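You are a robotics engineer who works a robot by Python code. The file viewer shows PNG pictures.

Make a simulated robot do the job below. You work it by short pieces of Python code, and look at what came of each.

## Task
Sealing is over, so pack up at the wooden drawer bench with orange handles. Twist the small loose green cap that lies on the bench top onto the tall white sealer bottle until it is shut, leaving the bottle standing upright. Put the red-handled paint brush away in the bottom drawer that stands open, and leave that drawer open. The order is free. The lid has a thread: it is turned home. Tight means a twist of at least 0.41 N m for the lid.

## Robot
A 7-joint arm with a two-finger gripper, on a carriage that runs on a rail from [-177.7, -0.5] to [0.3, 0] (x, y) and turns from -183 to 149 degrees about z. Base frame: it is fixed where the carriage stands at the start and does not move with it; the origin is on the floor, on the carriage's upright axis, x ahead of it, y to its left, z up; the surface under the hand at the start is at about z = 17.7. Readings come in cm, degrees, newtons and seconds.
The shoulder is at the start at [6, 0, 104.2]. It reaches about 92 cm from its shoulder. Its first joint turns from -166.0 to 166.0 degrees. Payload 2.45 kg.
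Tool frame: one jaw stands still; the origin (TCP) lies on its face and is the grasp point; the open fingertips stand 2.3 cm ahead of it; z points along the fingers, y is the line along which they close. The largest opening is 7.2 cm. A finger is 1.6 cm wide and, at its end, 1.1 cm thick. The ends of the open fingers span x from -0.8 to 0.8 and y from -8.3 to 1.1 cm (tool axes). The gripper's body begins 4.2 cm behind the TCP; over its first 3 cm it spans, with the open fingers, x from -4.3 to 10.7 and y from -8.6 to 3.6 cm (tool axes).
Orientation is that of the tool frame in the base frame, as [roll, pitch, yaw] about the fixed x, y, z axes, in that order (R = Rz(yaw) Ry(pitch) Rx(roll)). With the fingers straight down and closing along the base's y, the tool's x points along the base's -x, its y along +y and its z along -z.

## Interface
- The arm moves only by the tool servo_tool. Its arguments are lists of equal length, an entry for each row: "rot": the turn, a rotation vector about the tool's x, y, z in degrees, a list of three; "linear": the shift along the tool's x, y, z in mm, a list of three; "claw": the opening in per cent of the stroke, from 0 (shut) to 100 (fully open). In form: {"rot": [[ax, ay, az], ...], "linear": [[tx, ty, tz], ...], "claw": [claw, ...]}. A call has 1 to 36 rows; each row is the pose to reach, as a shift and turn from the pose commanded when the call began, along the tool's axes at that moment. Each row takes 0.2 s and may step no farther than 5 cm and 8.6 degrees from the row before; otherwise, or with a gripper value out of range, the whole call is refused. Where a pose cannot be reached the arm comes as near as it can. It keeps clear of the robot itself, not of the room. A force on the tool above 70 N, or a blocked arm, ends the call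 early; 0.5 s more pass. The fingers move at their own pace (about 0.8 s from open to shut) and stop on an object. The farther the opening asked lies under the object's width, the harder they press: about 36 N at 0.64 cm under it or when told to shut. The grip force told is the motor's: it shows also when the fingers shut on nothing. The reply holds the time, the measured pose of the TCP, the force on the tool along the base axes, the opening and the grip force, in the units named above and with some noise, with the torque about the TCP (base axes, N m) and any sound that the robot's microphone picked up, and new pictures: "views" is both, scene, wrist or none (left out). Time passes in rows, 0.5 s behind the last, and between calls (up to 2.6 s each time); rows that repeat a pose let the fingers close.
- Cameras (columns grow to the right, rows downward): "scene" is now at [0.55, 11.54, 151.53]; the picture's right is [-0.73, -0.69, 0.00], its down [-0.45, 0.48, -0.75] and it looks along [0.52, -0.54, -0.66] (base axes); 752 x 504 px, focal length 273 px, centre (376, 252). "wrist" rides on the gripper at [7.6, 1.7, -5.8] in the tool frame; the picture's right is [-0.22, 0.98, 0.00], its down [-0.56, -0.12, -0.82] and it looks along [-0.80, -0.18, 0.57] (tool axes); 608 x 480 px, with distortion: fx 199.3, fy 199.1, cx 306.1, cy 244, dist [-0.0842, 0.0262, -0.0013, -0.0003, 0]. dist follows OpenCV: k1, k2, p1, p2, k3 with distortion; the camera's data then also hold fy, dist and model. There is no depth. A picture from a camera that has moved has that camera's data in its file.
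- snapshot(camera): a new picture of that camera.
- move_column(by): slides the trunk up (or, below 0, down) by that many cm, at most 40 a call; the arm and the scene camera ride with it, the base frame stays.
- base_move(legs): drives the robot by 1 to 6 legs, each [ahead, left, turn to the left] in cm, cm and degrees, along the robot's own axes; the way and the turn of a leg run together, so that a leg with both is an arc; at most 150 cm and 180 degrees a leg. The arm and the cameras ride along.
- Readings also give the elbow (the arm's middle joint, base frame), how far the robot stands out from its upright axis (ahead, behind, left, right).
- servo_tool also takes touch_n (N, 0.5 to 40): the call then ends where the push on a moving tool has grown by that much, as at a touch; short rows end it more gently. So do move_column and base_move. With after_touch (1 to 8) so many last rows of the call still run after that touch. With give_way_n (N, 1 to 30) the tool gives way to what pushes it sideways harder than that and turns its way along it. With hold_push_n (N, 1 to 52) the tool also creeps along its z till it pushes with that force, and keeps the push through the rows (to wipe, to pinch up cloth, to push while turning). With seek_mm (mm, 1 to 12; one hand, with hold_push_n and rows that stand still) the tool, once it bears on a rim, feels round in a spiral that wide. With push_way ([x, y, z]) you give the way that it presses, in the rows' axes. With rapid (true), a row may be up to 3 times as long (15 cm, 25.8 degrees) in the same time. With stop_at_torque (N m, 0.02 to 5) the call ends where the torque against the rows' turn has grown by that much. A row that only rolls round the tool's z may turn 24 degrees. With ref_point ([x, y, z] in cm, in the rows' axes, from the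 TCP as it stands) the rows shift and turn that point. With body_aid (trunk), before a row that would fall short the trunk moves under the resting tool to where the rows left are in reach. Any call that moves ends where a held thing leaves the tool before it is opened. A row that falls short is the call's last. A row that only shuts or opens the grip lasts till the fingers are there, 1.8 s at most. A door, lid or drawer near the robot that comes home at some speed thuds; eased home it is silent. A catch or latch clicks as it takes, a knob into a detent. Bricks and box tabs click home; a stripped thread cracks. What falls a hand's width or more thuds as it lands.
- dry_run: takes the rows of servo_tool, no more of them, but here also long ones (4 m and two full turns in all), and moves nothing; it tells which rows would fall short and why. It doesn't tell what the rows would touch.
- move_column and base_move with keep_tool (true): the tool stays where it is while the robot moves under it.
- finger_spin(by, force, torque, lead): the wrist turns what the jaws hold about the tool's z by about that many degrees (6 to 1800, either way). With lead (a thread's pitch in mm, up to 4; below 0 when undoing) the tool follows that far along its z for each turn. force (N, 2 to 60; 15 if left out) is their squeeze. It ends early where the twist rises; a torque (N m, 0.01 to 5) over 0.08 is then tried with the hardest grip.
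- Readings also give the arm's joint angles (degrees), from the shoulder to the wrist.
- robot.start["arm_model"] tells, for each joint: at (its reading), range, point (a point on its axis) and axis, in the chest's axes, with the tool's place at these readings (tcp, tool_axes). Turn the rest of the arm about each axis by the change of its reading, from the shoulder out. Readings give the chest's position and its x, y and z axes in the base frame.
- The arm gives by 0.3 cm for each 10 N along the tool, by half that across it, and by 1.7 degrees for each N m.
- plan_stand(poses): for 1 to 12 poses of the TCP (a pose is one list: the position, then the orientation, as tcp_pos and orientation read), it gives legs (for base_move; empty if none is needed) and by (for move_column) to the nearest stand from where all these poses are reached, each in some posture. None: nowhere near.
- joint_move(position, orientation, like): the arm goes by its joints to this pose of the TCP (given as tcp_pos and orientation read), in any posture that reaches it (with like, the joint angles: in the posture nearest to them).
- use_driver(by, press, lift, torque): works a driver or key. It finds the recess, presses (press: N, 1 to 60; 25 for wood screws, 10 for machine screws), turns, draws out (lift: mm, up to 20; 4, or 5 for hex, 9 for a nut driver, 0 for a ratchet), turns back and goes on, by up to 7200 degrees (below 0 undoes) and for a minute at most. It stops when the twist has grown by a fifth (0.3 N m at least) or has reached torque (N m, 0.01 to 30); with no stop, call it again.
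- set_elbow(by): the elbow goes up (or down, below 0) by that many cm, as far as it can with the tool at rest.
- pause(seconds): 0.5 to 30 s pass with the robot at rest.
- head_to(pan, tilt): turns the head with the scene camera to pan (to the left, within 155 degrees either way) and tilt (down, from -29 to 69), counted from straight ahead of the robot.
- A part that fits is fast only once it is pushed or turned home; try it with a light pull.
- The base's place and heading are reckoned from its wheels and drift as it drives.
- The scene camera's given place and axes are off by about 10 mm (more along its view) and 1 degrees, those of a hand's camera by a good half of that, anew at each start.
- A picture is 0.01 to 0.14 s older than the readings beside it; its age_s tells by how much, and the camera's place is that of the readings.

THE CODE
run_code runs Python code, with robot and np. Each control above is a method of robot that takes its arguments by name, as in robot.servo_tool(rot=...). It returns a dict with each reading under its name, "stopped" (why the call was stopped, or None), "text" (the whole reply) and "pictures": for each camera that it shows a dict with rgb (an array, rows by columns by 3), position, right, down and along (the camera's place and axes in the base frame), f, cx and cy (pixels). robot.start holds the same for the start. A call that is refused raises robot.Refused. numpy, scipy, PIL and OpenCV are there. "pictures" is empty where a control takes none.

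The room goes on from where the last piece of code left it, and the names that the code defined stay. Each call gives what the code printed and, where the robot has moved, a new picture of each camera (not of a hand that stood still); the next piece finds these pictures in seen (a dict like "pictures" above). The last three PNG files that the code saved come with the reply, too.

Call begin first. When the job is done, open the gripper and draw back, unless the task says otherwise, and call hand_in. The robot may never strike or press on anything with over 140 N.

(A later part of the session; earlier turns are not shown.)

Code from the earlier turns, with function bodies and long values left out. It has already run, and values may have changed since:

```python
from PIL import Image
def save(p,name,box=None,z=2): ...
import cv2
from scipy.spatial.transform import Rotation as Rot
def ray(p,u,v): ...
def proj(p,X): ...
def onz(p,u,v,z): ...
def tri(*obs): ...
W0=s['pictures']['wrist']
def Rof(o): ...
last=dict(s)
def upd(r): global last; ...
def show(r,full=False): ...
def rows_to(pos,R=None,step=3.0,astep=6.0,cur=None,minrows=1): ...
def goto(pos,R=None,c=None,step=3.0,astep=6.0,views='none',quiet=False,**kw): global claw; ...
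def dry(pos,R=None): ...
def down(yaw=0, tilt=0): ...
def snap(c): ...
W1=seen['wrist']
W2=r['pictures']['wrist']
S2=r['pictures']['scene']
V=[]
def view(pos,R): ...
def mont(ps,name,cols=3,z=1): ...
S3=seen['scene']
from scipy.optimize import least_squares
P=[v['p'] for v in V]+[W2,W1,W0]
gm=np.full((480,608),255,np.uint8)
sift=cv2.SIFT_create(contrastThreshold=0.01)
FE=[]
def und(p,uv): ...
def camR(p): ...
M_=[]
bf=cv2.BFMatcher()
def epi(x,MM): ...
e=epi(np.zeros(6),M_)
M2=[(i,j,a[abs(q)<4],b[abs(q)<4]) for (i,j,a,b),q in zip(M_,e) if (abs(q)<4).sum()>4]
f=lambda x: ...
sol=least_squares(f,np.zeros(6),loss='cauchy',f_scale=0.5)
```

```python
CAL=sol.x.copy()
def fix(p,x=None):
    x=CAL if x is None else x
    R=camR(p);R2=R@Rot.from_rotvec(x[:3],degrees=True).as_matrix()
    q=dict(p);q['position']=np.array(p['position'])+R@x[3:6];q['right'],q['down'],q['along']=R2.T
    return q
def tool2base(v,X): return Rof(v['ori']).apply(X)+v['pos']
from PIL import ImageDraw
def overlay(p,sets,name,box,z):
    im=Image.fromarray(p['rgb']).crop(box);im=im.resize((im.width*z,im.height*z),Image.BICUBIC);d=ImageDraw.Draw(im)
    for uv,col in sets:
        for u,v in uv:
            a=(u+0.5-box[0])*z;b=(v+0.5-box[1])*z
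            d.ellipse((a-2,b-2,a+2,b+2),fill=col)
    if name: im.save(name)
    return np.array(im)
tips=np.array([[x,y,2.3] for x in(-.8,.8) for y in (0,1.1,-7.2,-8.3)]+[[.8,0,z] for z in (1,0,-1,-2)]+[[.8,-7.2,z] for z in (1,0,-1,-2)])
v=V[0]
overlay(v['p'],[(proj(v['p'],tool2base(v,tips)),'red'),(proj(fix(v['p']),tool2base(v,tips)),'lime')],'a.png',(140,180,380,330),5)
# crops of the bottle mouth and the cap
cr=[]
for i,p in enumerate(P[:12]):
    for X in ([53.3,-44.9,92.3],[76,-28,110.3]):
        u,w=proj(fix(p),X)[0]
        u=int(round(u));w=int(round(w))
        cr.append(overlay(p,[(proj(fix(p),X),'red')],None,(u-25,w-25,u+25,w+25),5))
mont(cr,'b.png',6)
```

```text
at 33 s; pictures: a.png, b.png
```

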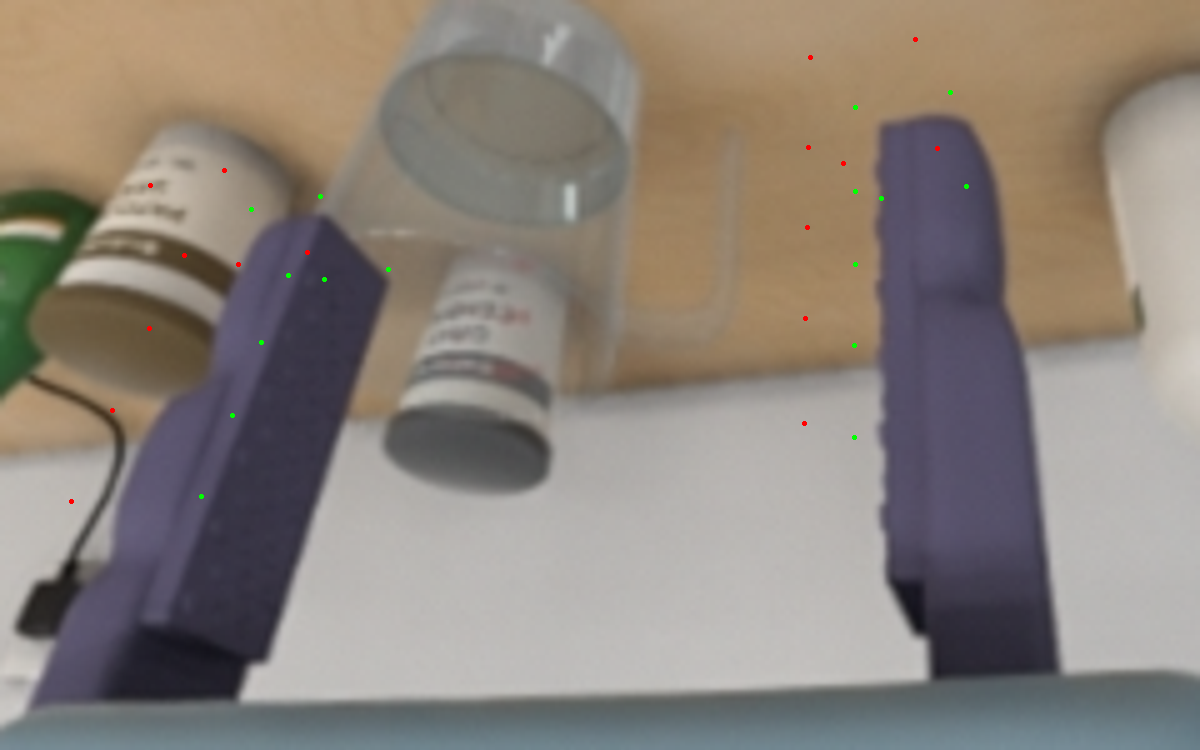

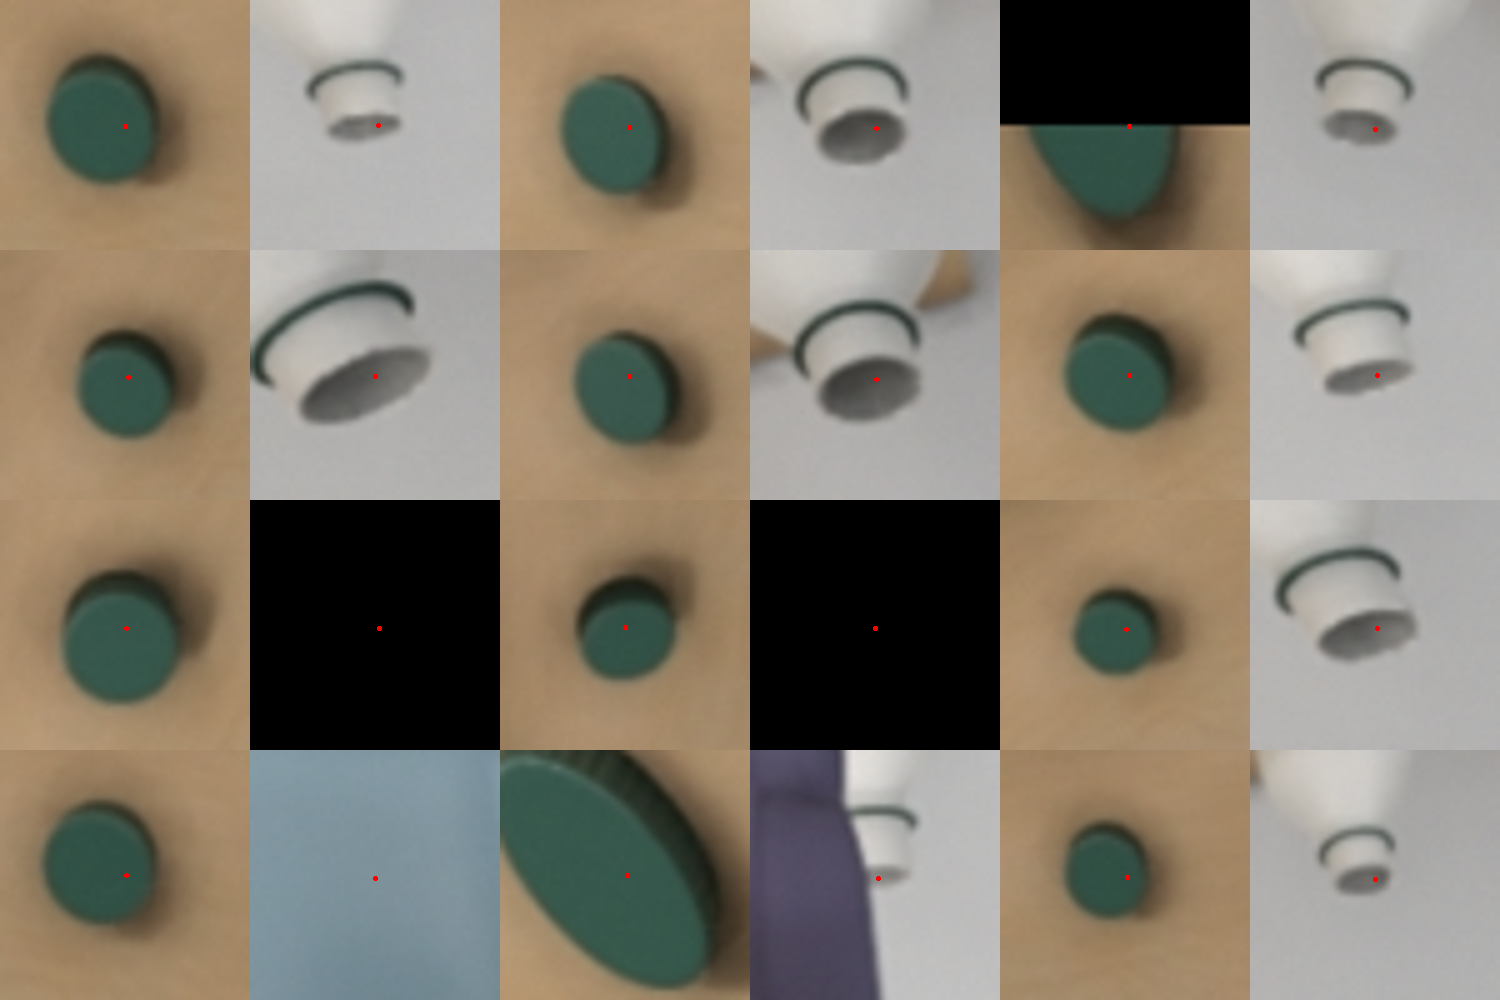

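```python
capk={0:(101,127),1:(111,135),3:(124,142),4:(122,139),5:(117,132),6:(120,147),7:(128,140),8:(114,138),9:(98,117),11:(105,125)}
mouk={0:(114,127),1:(111,136),2:(109,127),3:(115,135),4:(119,139),5:(118,126),8:(117,134),11:(112,129)}
def back(K,X):
    o={}
    for i,(a,b) in K.items():
        u,w=np.round(proj(fix(P[i]),X)[0]); o[i]=np.array([u-25+a/5-0.5,w-25+b/5-0.5])
    return o
capo=back(capk,[53.3,-44.9,92.3]);mouo=back(mouk,[76,-28,110.3])
# nominal camera in tool frame
CT=[ (Rof(v['ori']).inv().apply(v['p']['position']-v['pos']), Rof(v['ori']).inv().as_matrix()@camR(v['p'])) for v in V]
ct=np.mean([c[0] for c in CT],0);cR=np.mean([c[1] for c in CT],0);print(ct,np.std([c[0] for c in CT],0),cR)
TC=dict(V[0]['p']);TC['position']=ct;TC['right'],TC['down'],TC['along']=cR.T
ft=np.array([[.8,0,2.3],[.8,-7.22,2.3],[-.8,-7.22,2.3]]);fo=np.array([(315.5,204.3),(203.9,222.5),(217.1,235.5)])
def res(x,wf):
    r=[np.concatenate(epi(x[:6],M2))*0.5]
    r.append(np.concatenate([proj(fix(P[i],x[:6]),x[6:9])[0]-o for i,o in capo.items()]))
    r.append(np.concatenate([proj(fix(P[i],x[:6]),x[9:12])[0]-o for i,o in mouo.items()]))
    r.append(wf*(proj(fix(TC,x[:6]),ft)-fo).ravel())
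    return r
for wf in (0,1):
    so=least_squares(lambda x:np.concatenate(res(x,wf)),np.r_[CAL,53.3,-44.9,92.3,76,-28,110.3],loss='soft_l1',f_scale=0.5)
    print(so.x);rr=res(so.x,1);print(np.median(abs(rr[0]))*2,rr[1],rr[2],rr[3])
```

```text
[ 7.51  1.7  -5.85] [0.06 0.08 0.07] [[-0.22 -0.56 -0.8 ]
 [ 0.98 -0.13 -0.18]
 [-0.   -0.82  0.57]]
[ -0.    -0.77  -0.58  -0.14  -0.15  -0.95  53.53 -45.69  91.68  76.61 -28.36 109.97]
0.4257783342741739 [-0.23  0.2  -0.37  0.29 -0.48 -0.63 -0.88  0.24 -0.64 -0.12 -0.06 -1.11 -0.05 -1.49  0.18 -0.15 -0.19  0.52  0.47  0.93] [ 0.09 -0.15 -0.07 -0.04 -0.95 -0.07  0.16 -0.88 -0.85 -0.23 -0.41  0.03  0.64  0.38  0.55  0.65] [-7.4  -5.06 -4.23 -4.89 -3.31 -2.98]
[ -0.16  -0.71  -0.56  -0.27  -0.41  -0.96  53.45 -45.78  91.42  76.6  -28.36 109.78]
0.39870188389771044 [-0.26  0.   -0.22  0.45 -0.49 -0.38 -0.68  0.51 -0.65 -0.11 -0.09 -0.43 -0.15 -0.95  0.21 -0.02  0.09  0.41  0.36  0.61] [ 0.24 -0.32  0.24  0.11 -0.24 -0.09 -0.05 -0.35 -0.53  0.11 -0.36 -0.05  0.18  0.2   0.68  0.51] [-5.29 -1.08 -2.53 -1.44 -1.71  0.14]
at 33 s; pictures: none, as the robot has not moved
```

```python
CAL=so.x[:6].copy()
CAP=so.x[6:9].copy();MOUTH=so.x[9:12].copy()
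def circ(c,r,z=None,n=24):
    t=np.linspace(0,2*np.pi,n,endpoint=False)
    return np.c_[c[0]+r*np.cos(t),c[1]+r*np.sin(t),np.full(n,c[2] if z is None else z)]
cr=[]
for i in (3,4,5,8):
    p=fix(P[i]);u,w=np.round(proj(p,MOUTH-[0,0,6])[0]).astype(int)
    cr.append(overlay(p,[(proj(p,circ(MOUTH,1.25)),'red'),(proj(p,circ(MOUTH,1.55,108.2)),'blue'),(proj(p,circ(MOUTH,3.5,103)),'lime'),(proj(p,circ(MOUTH,3.5,90.3)),'lime')],None,(u-75,w-80,u+55,w+60),5))
mont(cr,'a.png',2)
cr=[]
for i in (6,7,10,5):
    p=fix(P[i]);u,w=np.round(proj(p,CAP)[0]).astype(int)
    cr.append(overlay(p,[(proj(p,circ(CAP,1.5)),'red'),(proj(p,circ(CAP,1.5,90.0)),'blue')],None,(u-35,w-35,u+35,w+35),8))
mont(cr,'b.png',2)
```

```text
at 33 s; pictures: a.png, b.png
```

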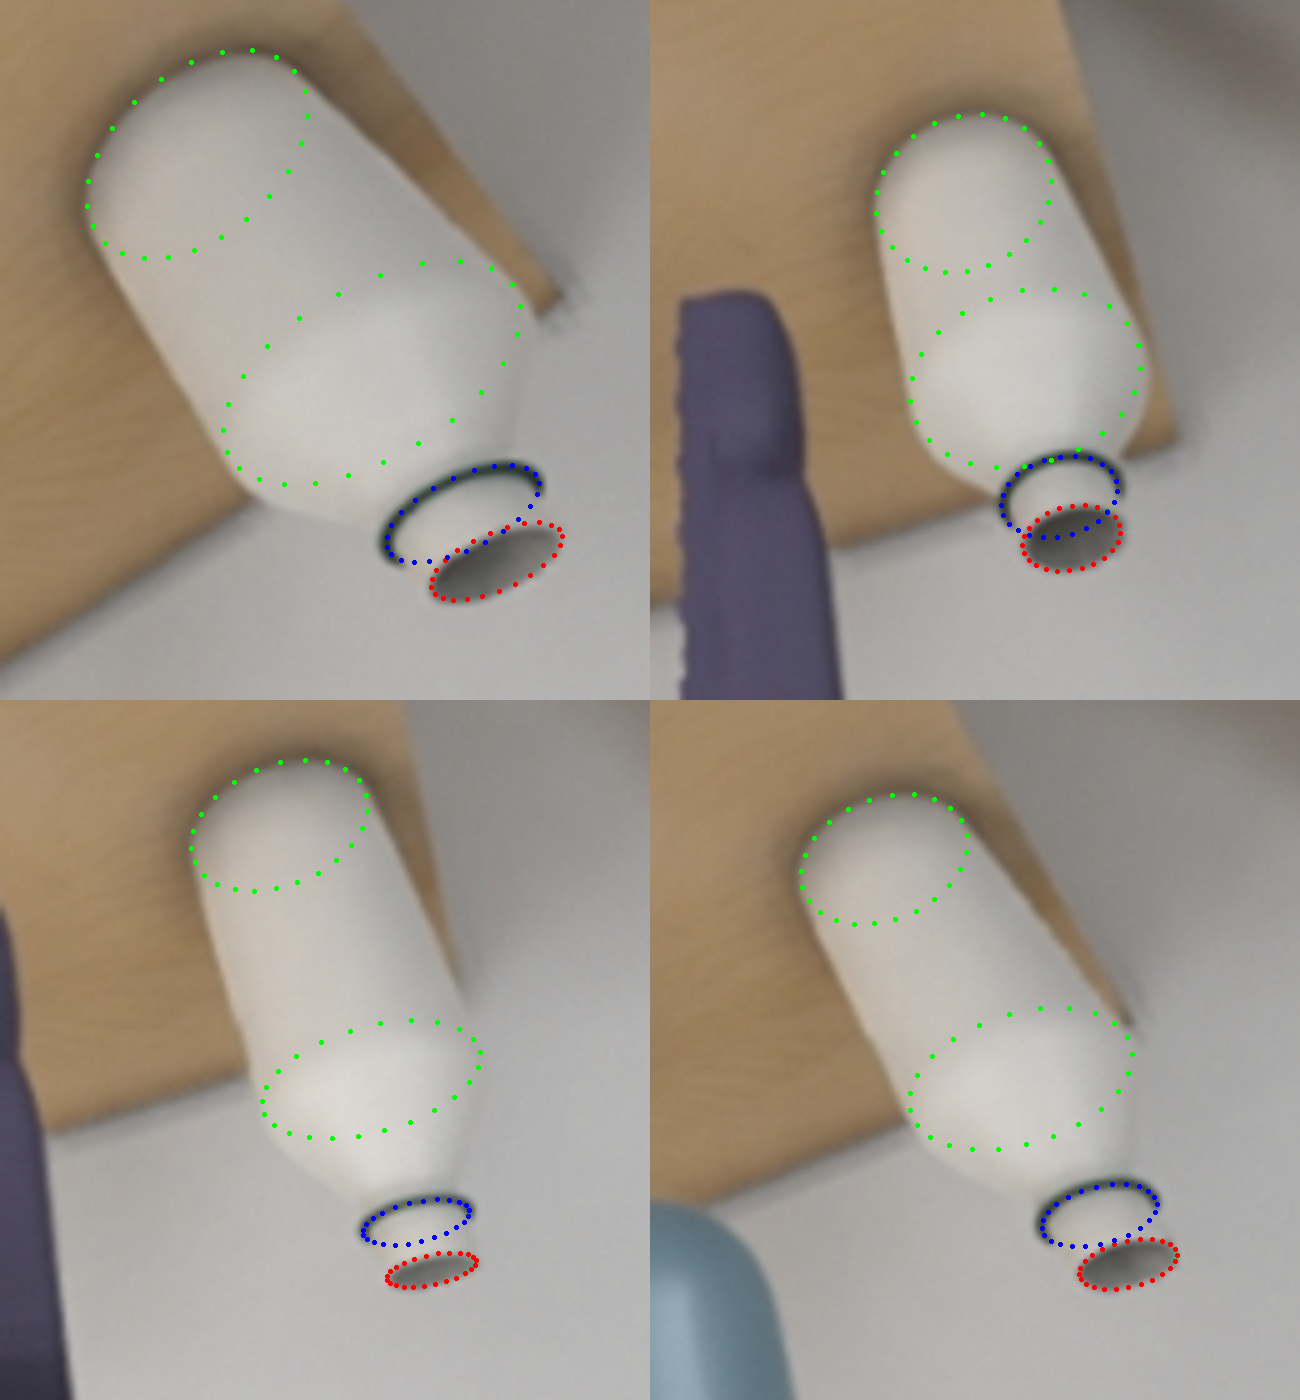

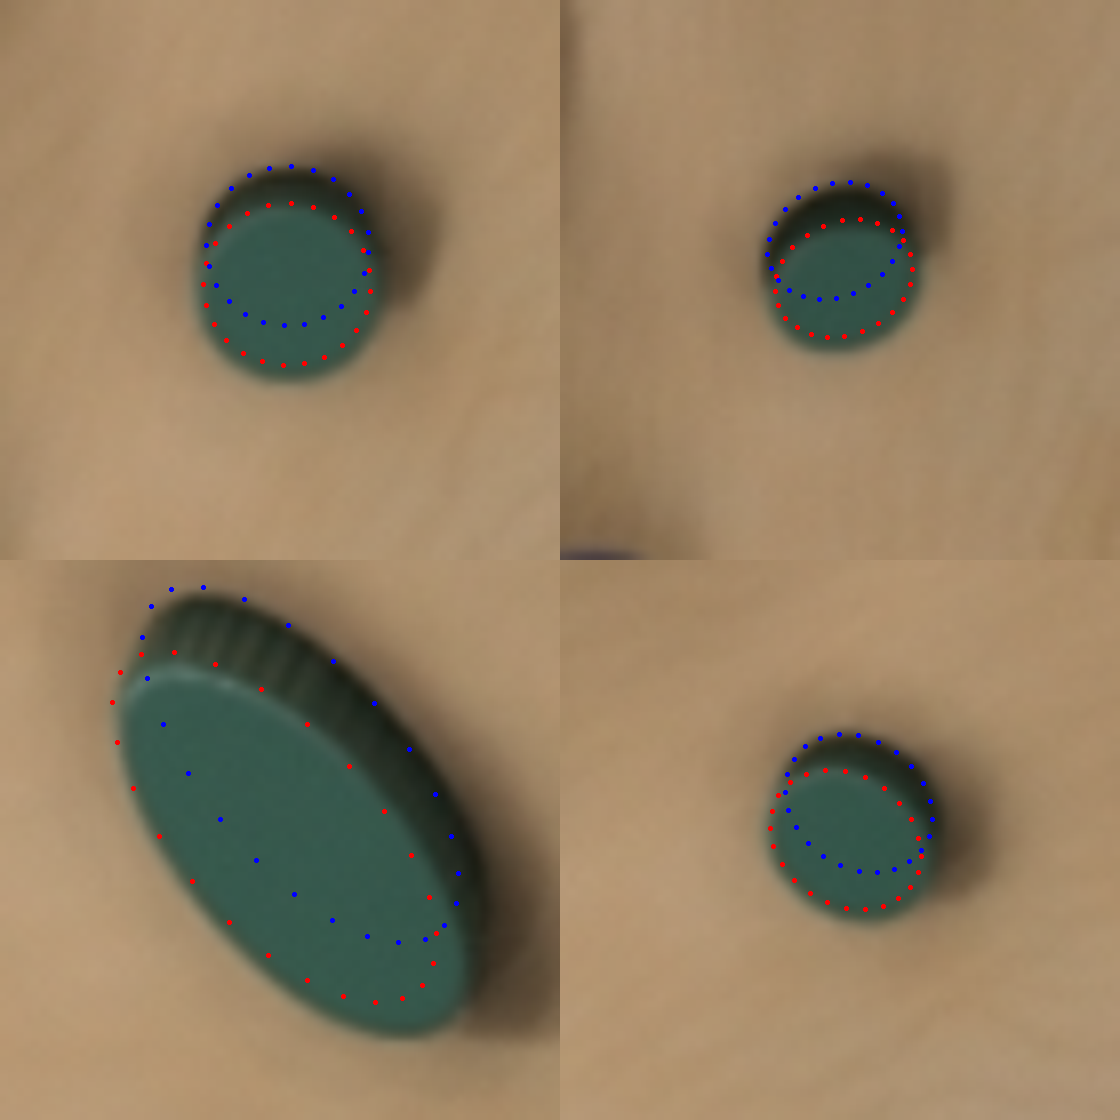

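```python
def topmap(p,z,x0,x1,y0,y1,k=12,grid=5):
    xs=np.arange(x1,x0,-1/k);ys=np.arange(y1,y0,-1/k)
    Y,X=np.meshgrid(ys,xs);pts=np.c_[X.ravel(),Y.ravel(),np.full(X.size,z)]
    uv=proj(p,pts).astype(np.float32).reshape(X.shape+(2,))
    bad=((pts-p['position'])@p['along']<0.3*np.linalg.norm(pts-p['position'],axis=1)).reshape(X.shape);uv[bad]=-1
    im=Image.fromarray(cv2.remap(p['rgb'],uv[...,0],uv[...,1],cv2.INTER_CUBIC));d=ImageDraw.Draw(im,'RGBA')
    for x in range(int(np.ceil(x0/grid))*grid,int(x1)+1,grid):
        d.line((0,(x1-x)*k,im.width,(x1-x)*k),fill=(0,0,255,70));d.text((2,(x1-x)*k),str(x),fill=(0,0,255,255))
    for y in range(int(np.ceil(y0/grid))*grid,int(y1)+1,grid):
        d.line(((y1-y)*k,0,(y1-y)*k,im.height),fill=(0,0,255,70));d.text(((y1-y)*k+2,2),str(y),fill=(0,0,255,255))
    return np.array(im)
mont([topmap(fix(P[i]),90.1,22,95,-75,-15,10) for i in (3,7,8,12)],'a.png',2)
```

```text
at 33 s; pictures: a.png
```

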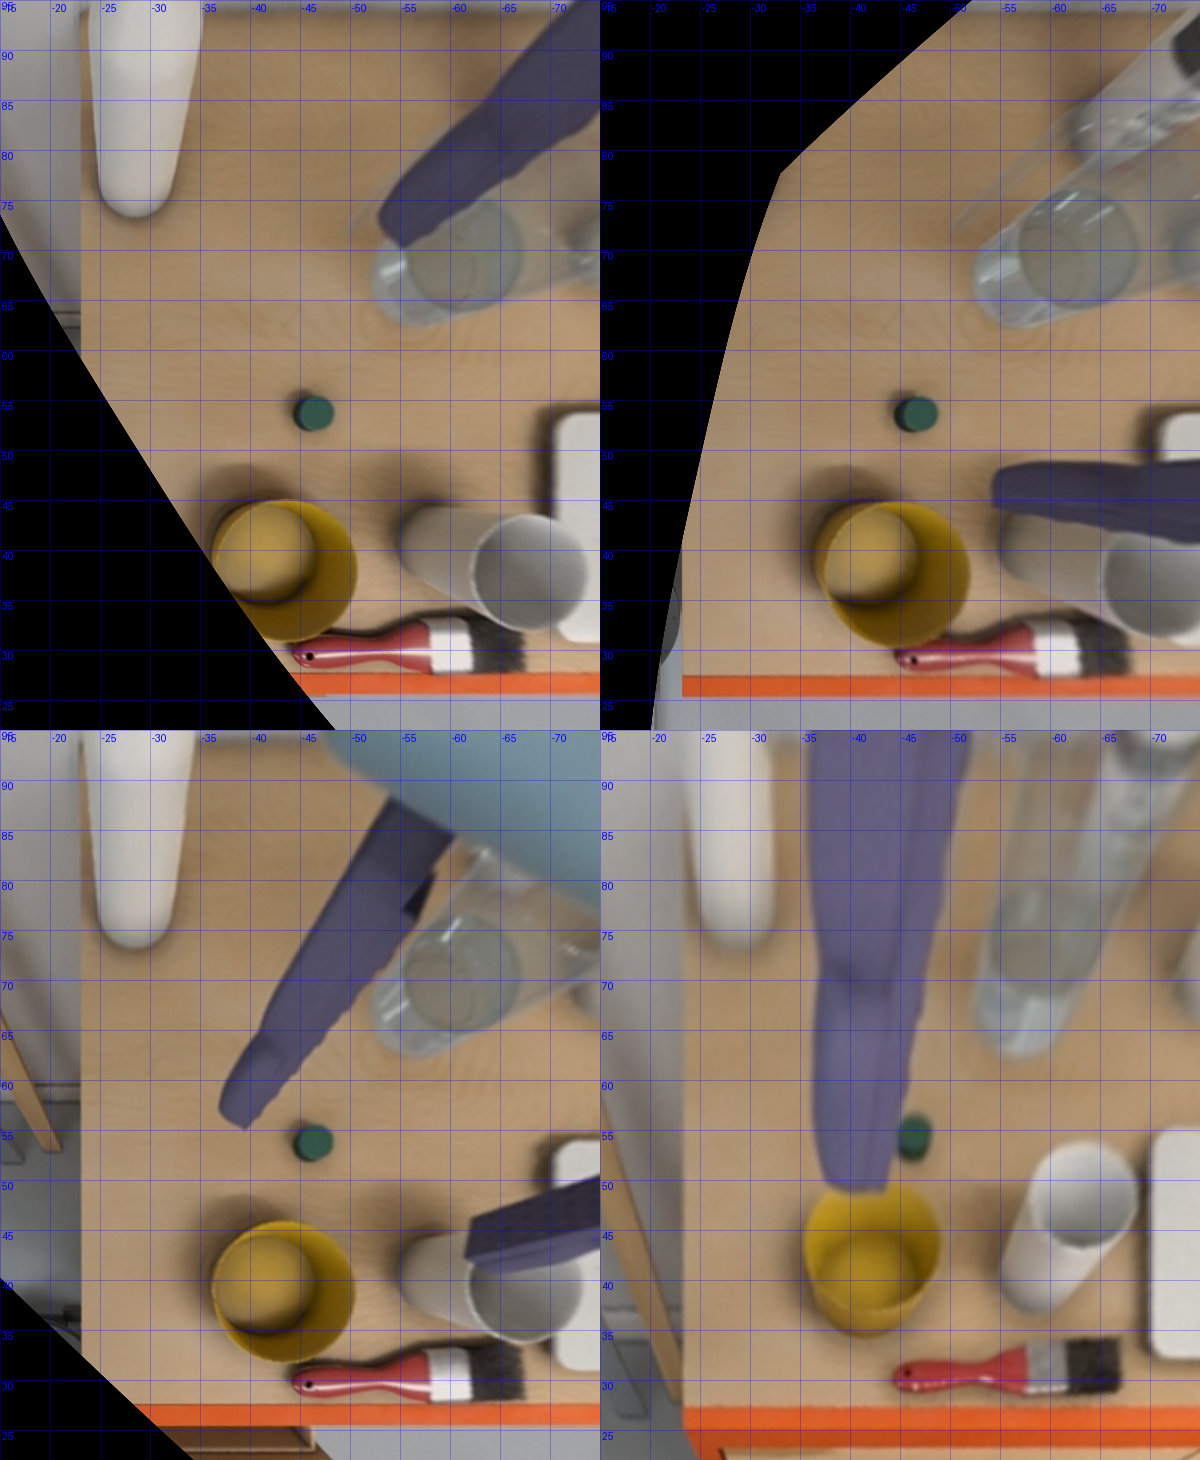

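```python
RB=down(-20,55)
NECK=np.array([MOUTH[0],MOUTH[1],108.9])
def tcp_for(X,R,off): return np.array(X)-R.apply(off)
G=tcp_for(NECK,RB,[0,-1.9,0.9]);PRE=G-RB.apply([0,0,7])
print(G,PRE)
dry(PRE,RB)
goto(PRE+[-5,2,2],RB,c=75,quiet=True)
r=goto(PRE,RB,views='both')
dry(G,RB)
```

```text
[ 76.55 -26.33 109.42] [ 71.16 -24.37 113.43]
every row is in reach
t 35.7 pos [71.21, -24.35, 113.29] ori [-180.0, 54.6, 159.6] F [-0.2, 0.9, 0.6] M [0.0, 0.0, -0.01] open 5.4 grip 0.1 stop None
   J [20.6, 35.9, 0.0, 92.1, -2.9, -3.0, 4.3] elbow [30.82, -9.77, 141.05]
   >> joints allow a turn about the tool's z of: [260.0, -360.0]
every row is in reach
at 36 s; pictures: scene, wrist
```

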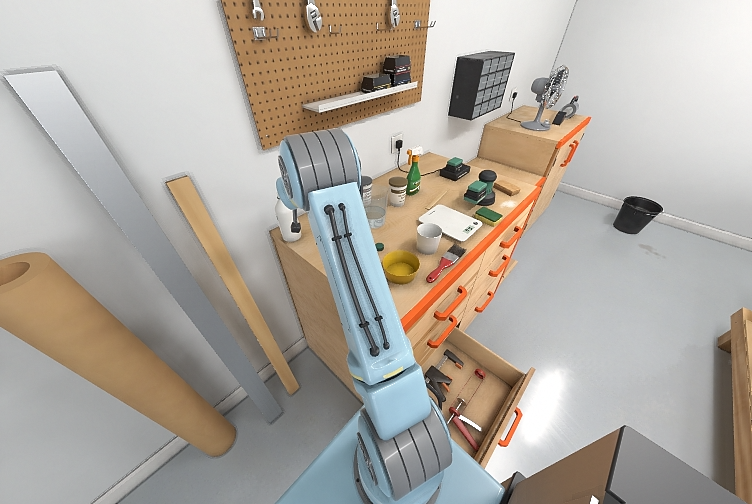

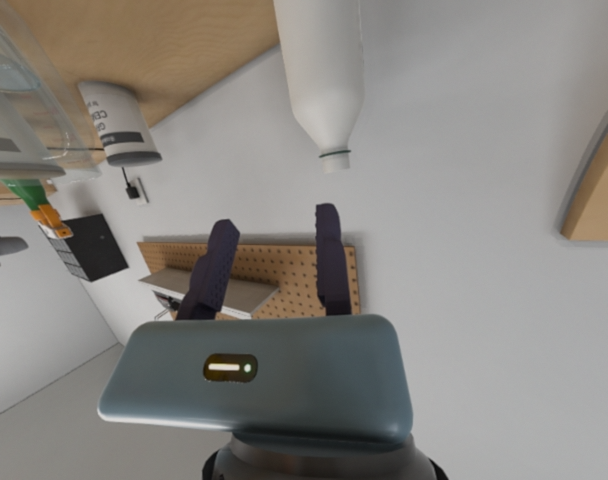

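```python
def bottle_ov(p,M,name=None,z=5,half=60):
    p=fix(p);u,w=np.round(proj(p,M-[0,0,2])[0]).astype(int)
    return overlay(p,[(proj(p,circ(M,1.3)),'red'),(proj(p,circ(M,1.6,M[2]-1.6)),'blue'),(proj(p,circ(M,3.55,M[2]-7)),'lime')],name,(u-half,w-half,u+half,w+half),z)
a=bottle_ov(r['pictures']['wrist'],MOUTH)
r=goto(G-RB.apply([0,0,3.6]),RB,views='wrist',step=1.5,touch_n=4)
b=bottle_ov(r['pictures']['wrist'],MOUTH)
mont([a,b],'a.png',2)
```

```text
t 37.4 pos [73.94, -25.45, 111.62] ori [-179.5, 55.2, 160.5] F [-0.3, 0.6, 0.9] M [-0.02, 0.0, -0.02] open 5.4 grip 0.1 stop None
   J [20.9, 40.6, 0.5, 86.4, -3.5, -2.6, 3.9] elbow [33.54, -10.43, 138.34]
   >> joints allow a turn about the tool's z of: [260.0, -360.0]
at 37 s; pictures: scene, wrist, a.png
```

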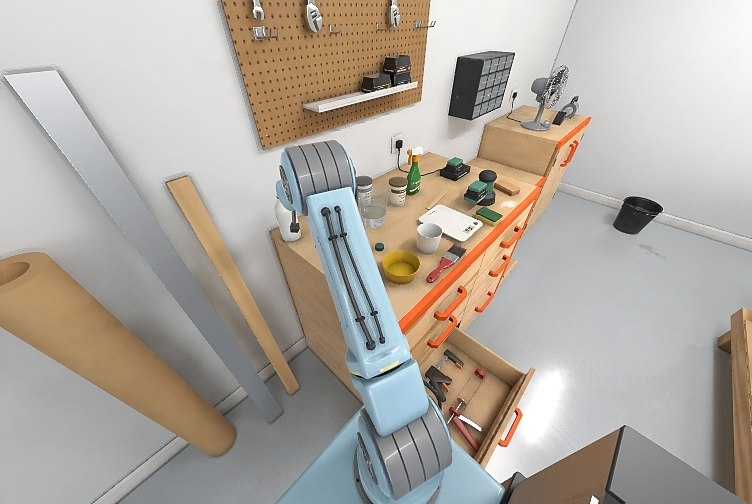

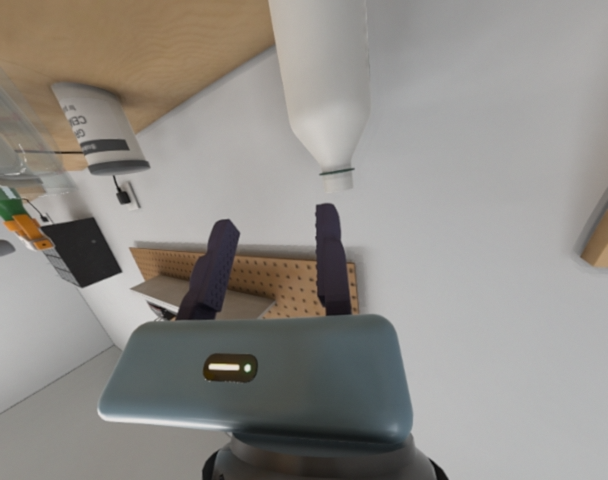

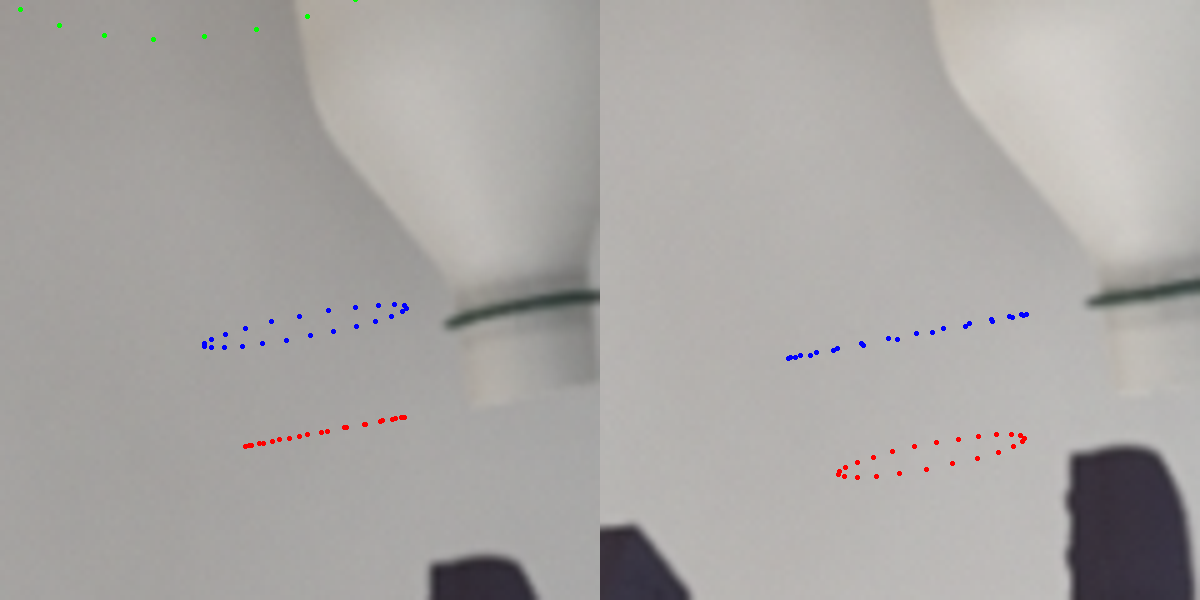

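```python
Sn=seen['scene'];Wn=seen['wrist']
box=(255,170,345,265)
mont([overlay(S2,[],None,box,7),overlay(S3,[],None,box,7),overlay(Sn,[],None,box,7)],'a.png',3)
print({k:v for k,v in Wn.items() if k!='rgb'})
p=fix(Wn)
print(onz(p,337,171,108.2))
mont([overlay(Wn,[],None,(250,0,400,220),5)],'b.png',1)
print(last['text'])
```

```text
{'position': array([ 65.94, -20.72, 108.78]), 'right': array([0.45, 0.88, 0.17]), 'down': array([-0.37,  0.01,  0.93]), 'along': array([ 0.81, -0.48,  0.33]), 'f': 199.3, 'cx': 306.1, 'cy': 244.0, 'fy': 199.1, 'dist': array([-0.08,  0.03, -0.  , -0.  ,  0.  ]), 'model': 'radial', 'age_s': 0.043}
[ 80.74 -26.06 108.2 ]
time: 37.4
tcp_pos: [73.94, -25.45, 111.62]
orientation: [-179.5, 55.2, 160.5]
ft_force: [-0.3, 0.6, 0.9]
moment: [-0.02, 0.0, -0.02]
opening: 5.4
grip_force: 0.1
joint angles: [20.9, 40.6, 0.5, 86.4, -3.5, -2.6, 3.9]
elbow: [33.54, -10.43, 138.34]
joints allow a turn about the tool's z of: [260.0, -360.0]
trunk travel left (down, up): [-58.5, 0.5]
robot x, y, heading: [0.12, 0.28, 0.1]
stands out: [76.4, 198.8, 21.8, 32.2]
chest position: [-0.03, 0.01, 110.1]
chest axes: [[1.0, 0.0, 0.0], [0.0, 1.0, 0.0], [0.0, 0.0, 1.0]]
head pan, tilt: [-46.5, 41.4]
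at 37 s; pictures: a.png, b.png
```

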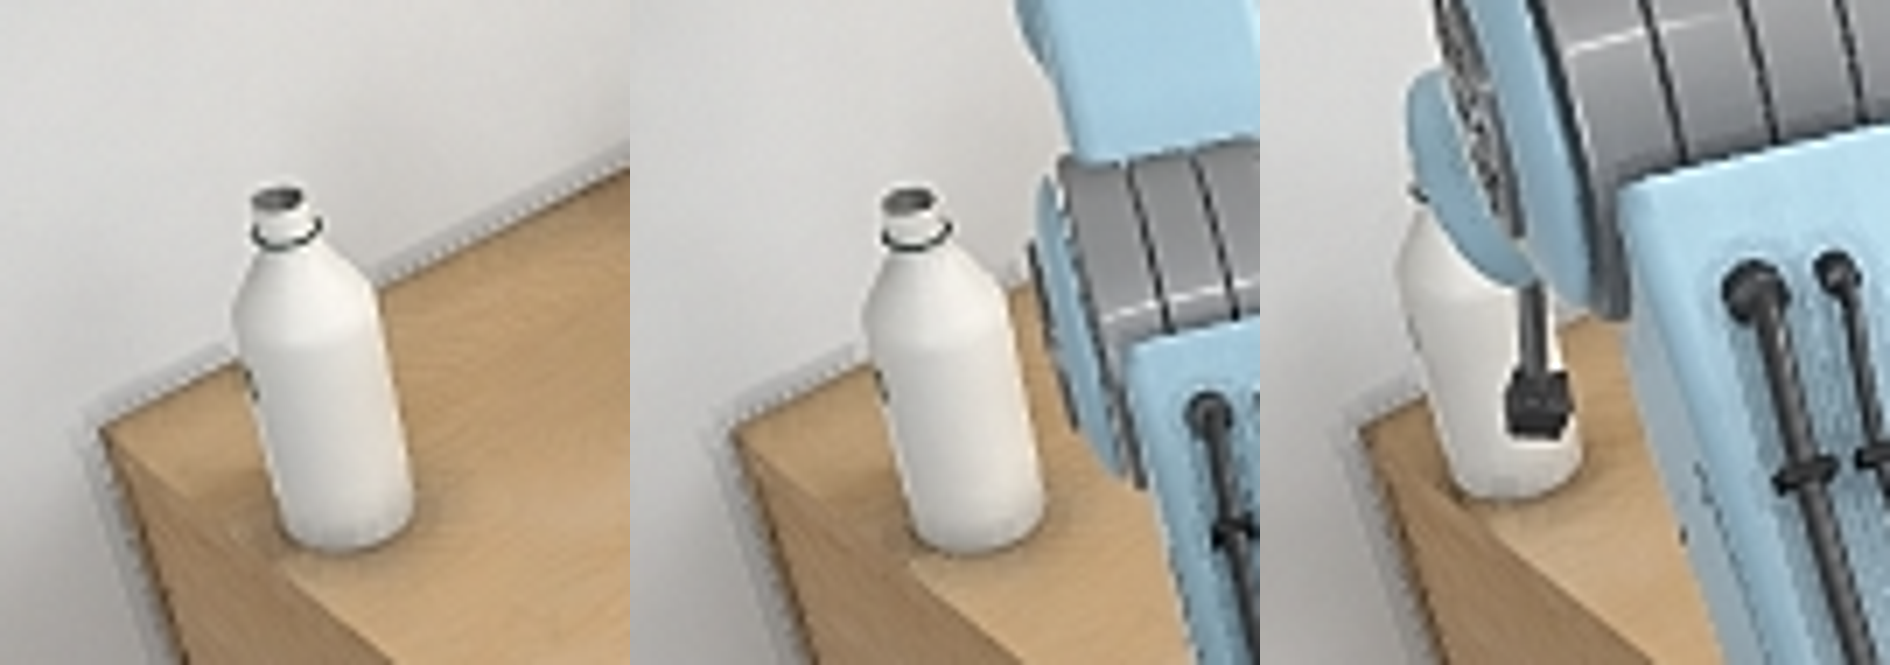

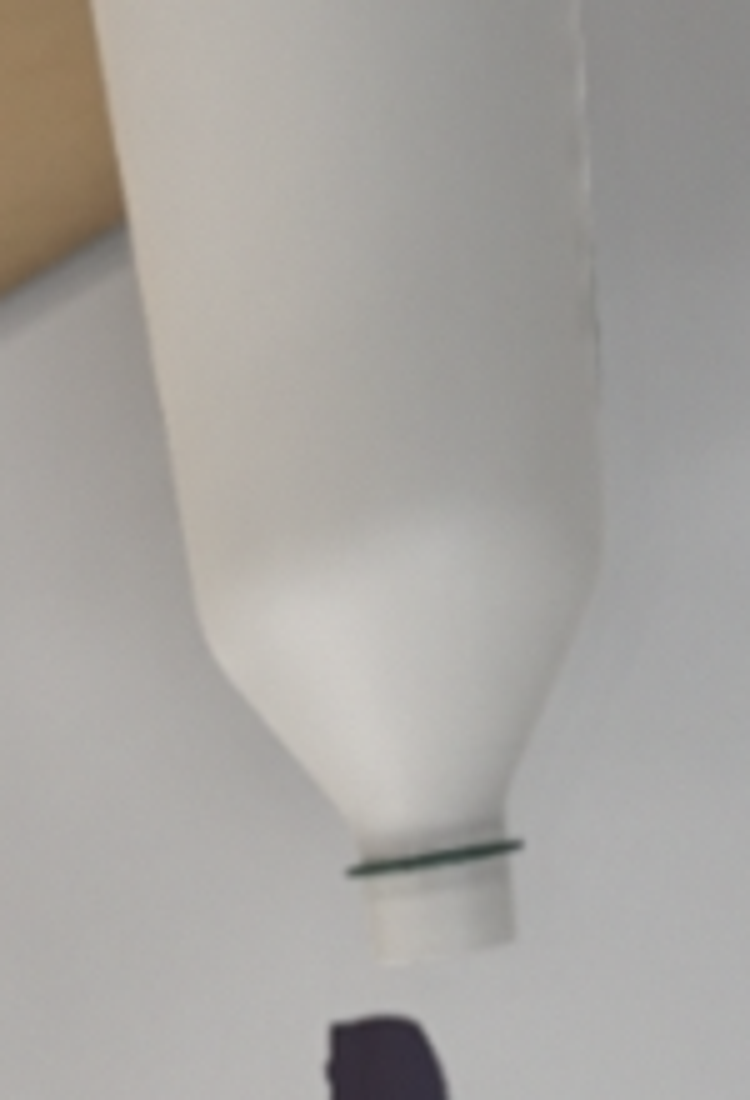

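```python
Wa=r['pictures']['wrist']
goto(PRE,RB,quiet=True,step=1.5)
pa=view([70,-24,118],down(-20,30))
pb=view([70,-31,117],down(15,30))
pc=view([69,-20,117],down(-40,30))
M0=np.array([81,-25.8,109.8])
mont([bottle_ov(p,M0,half=50,z=6) for p in (pa,pb,pc,Wa)],'a.png',2)
```

```text
11 [69.97, -23.78, 118.25] [179.9, 30.4, 159.8] [22.1, 36.4, 2.8, 72.1, -14.9, 47.8, -11.2]
12 [70.15, -31.2, 116.83] [-179.9, 30.0, -164.8] [40.8, 48.3, 22.8, 54.2, -14.7, 67.4, -63.5]
13 [69.06, -19.82, 117.06] [-179.9, 30.2, 140.0] [6.4, 35.2, -13.0, 77.0, -19.7, 47.8, 16.6]
at 46 s; pictures: scene, wrist, a.png
```

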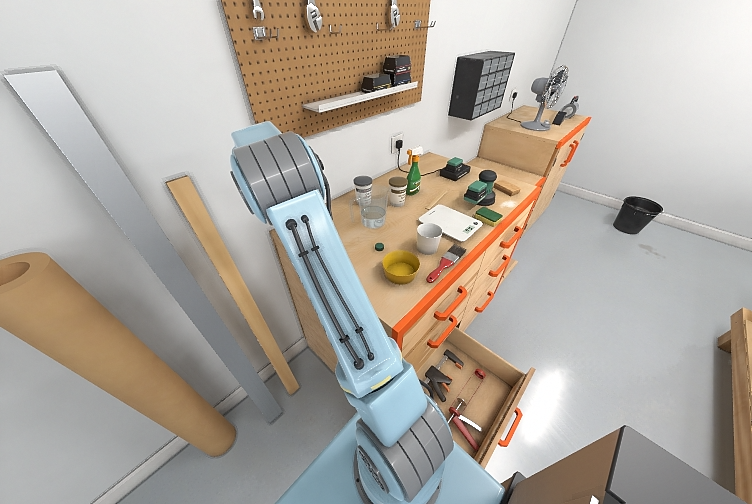

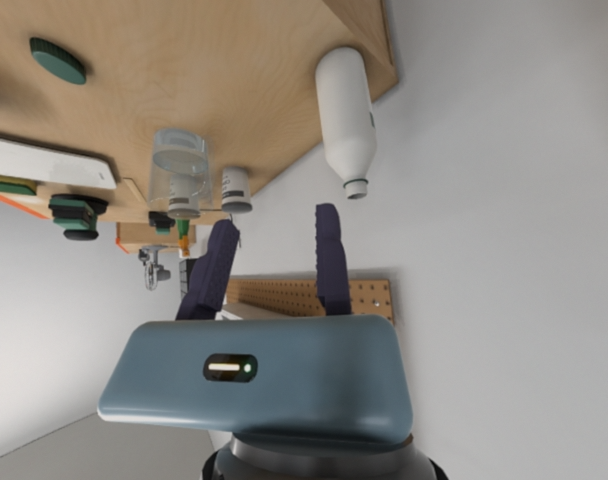

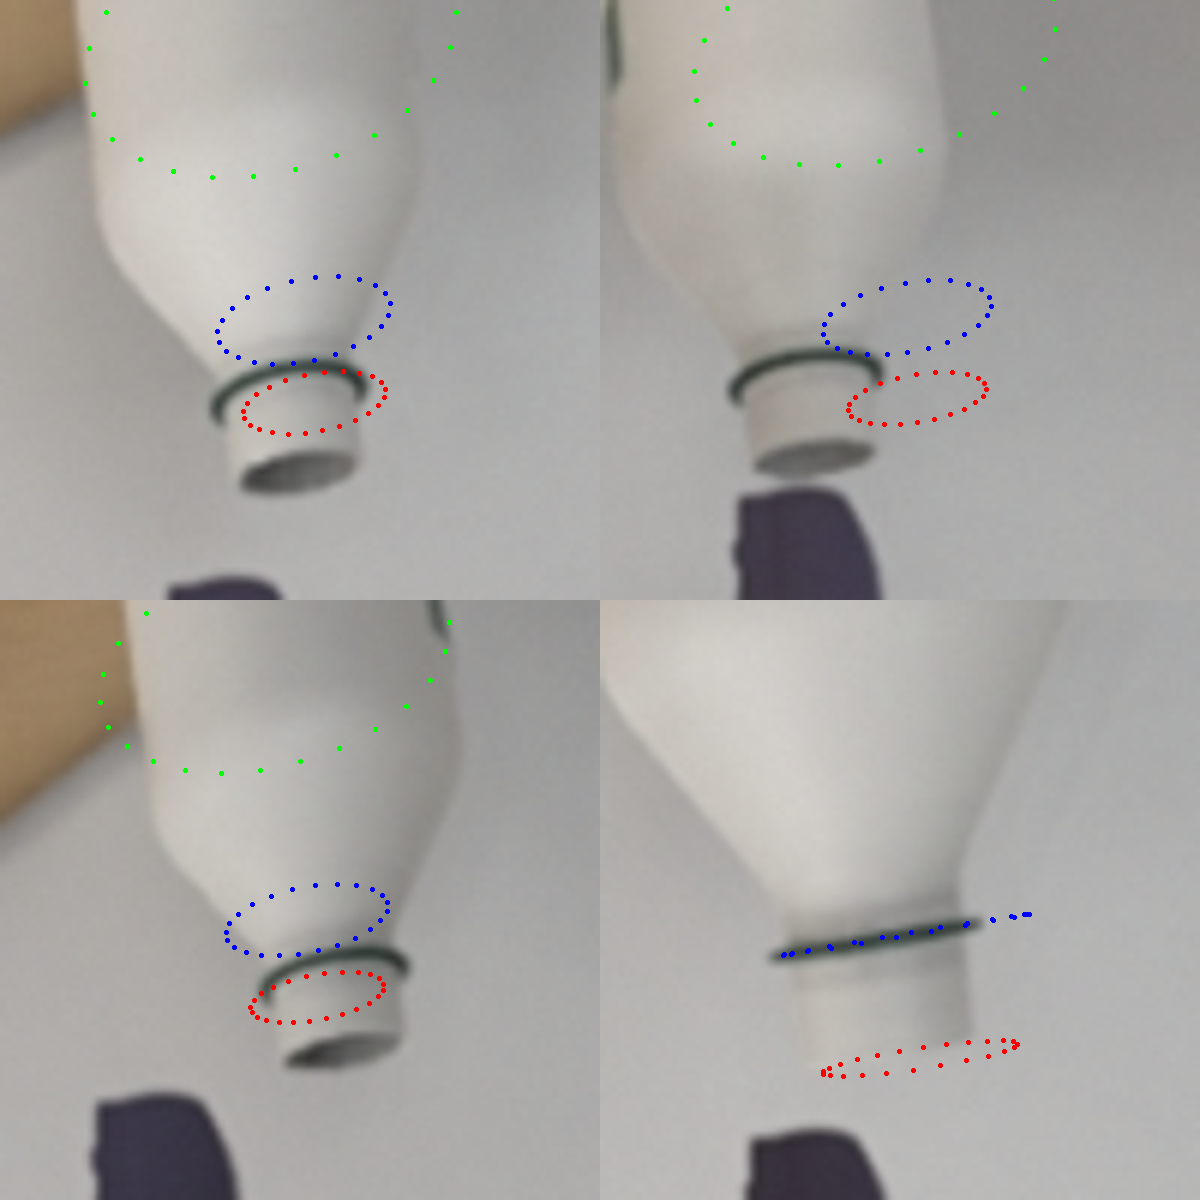

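```python
def crop2px(p,M,a,b,half,z):
    u,w=np.round(proj(fix(p),M-[0,0,2])[0]); return (fix(p),u-half+a/z-0.5,w-half+b/z-0.5)
obs=[crop2px(pa,M0,299,472,50,6),crop2px(pb,M0,214,457,50,6),crop2px(pc,M0,343,452,50,6)]
M1,e=tri(*obs);print(M1,e)
def bottle_full(p,M,z=3,half=110):
    p=fix(p);u,w=np.round(proj(p,M-[0,0,8])[0]).astype(int)
    return overlay(p,[(proj(p,circ(M,1.3)),'red'),(proj(p,circ(M,1.65,M[2]-1.6)),'blue'),(proj(p,circ(M,3.55,M[2]-6)),'lime'),(proj(p,circ(M,3.55,90.3)),'lime')],None,(u-half,w-half,u+half,w+half),z)
mont([bottle_full(p,M1) for p in (pa,pb,pc,Wa)],'a.png',2)
```

```text
[ 83.76 -27.3  109.92] [0.04 0.05 0.09]
at 46 s; pictures: a.png
```

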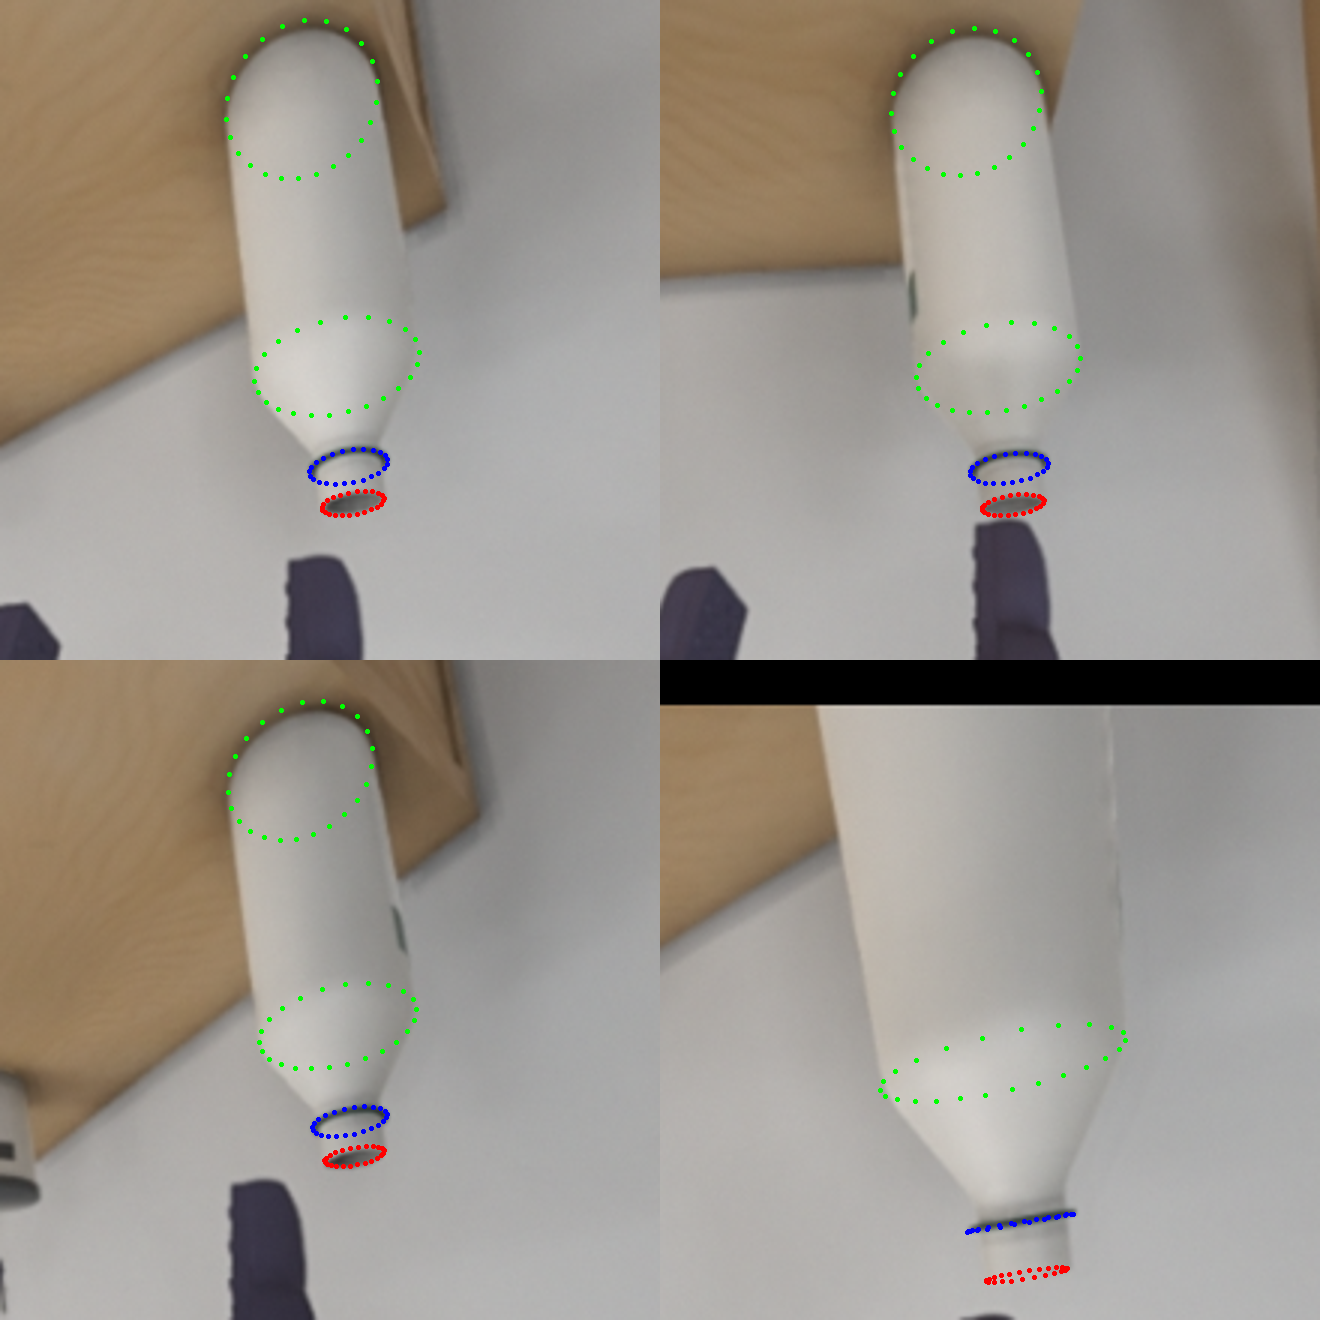

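```python
RB=down(-19,55)
NECK=np.array([M1[0],M1[1],109.05])
G=tcp_for(NECK,RB,[0,-2.0,0.9]);PRE=G-RB.apply([0,0,8])
goto(PRE,RB,quiet=True,step=2,astep=4)
r=goto(G-RB.apply([0,0,4]),RB,views='wrist',step=1.5,touch_n=4)
Image.fromarray(bottle_ov(r['pictures']['wrist'],M1,z=6)).save('a.png')
```

```text
t 49.9 pos [80.57, -24.25, 111.9] ori [179.6, 55.0, 160.5] F [0.0, 0.6, -0.2] M [0.0, 0.0, 0.02] open 5.4 grip 0.0 stop None
   J [18.0, 48.7, 0.5, 69.3, -14.2, 8.2, 10.8] elbow [37.61, -10.17, 133.84]
   >> joints allow a turn about the tool's z of: [230.0, -220.0]
at 50 s; pictures: scene, wrist, a.png
```

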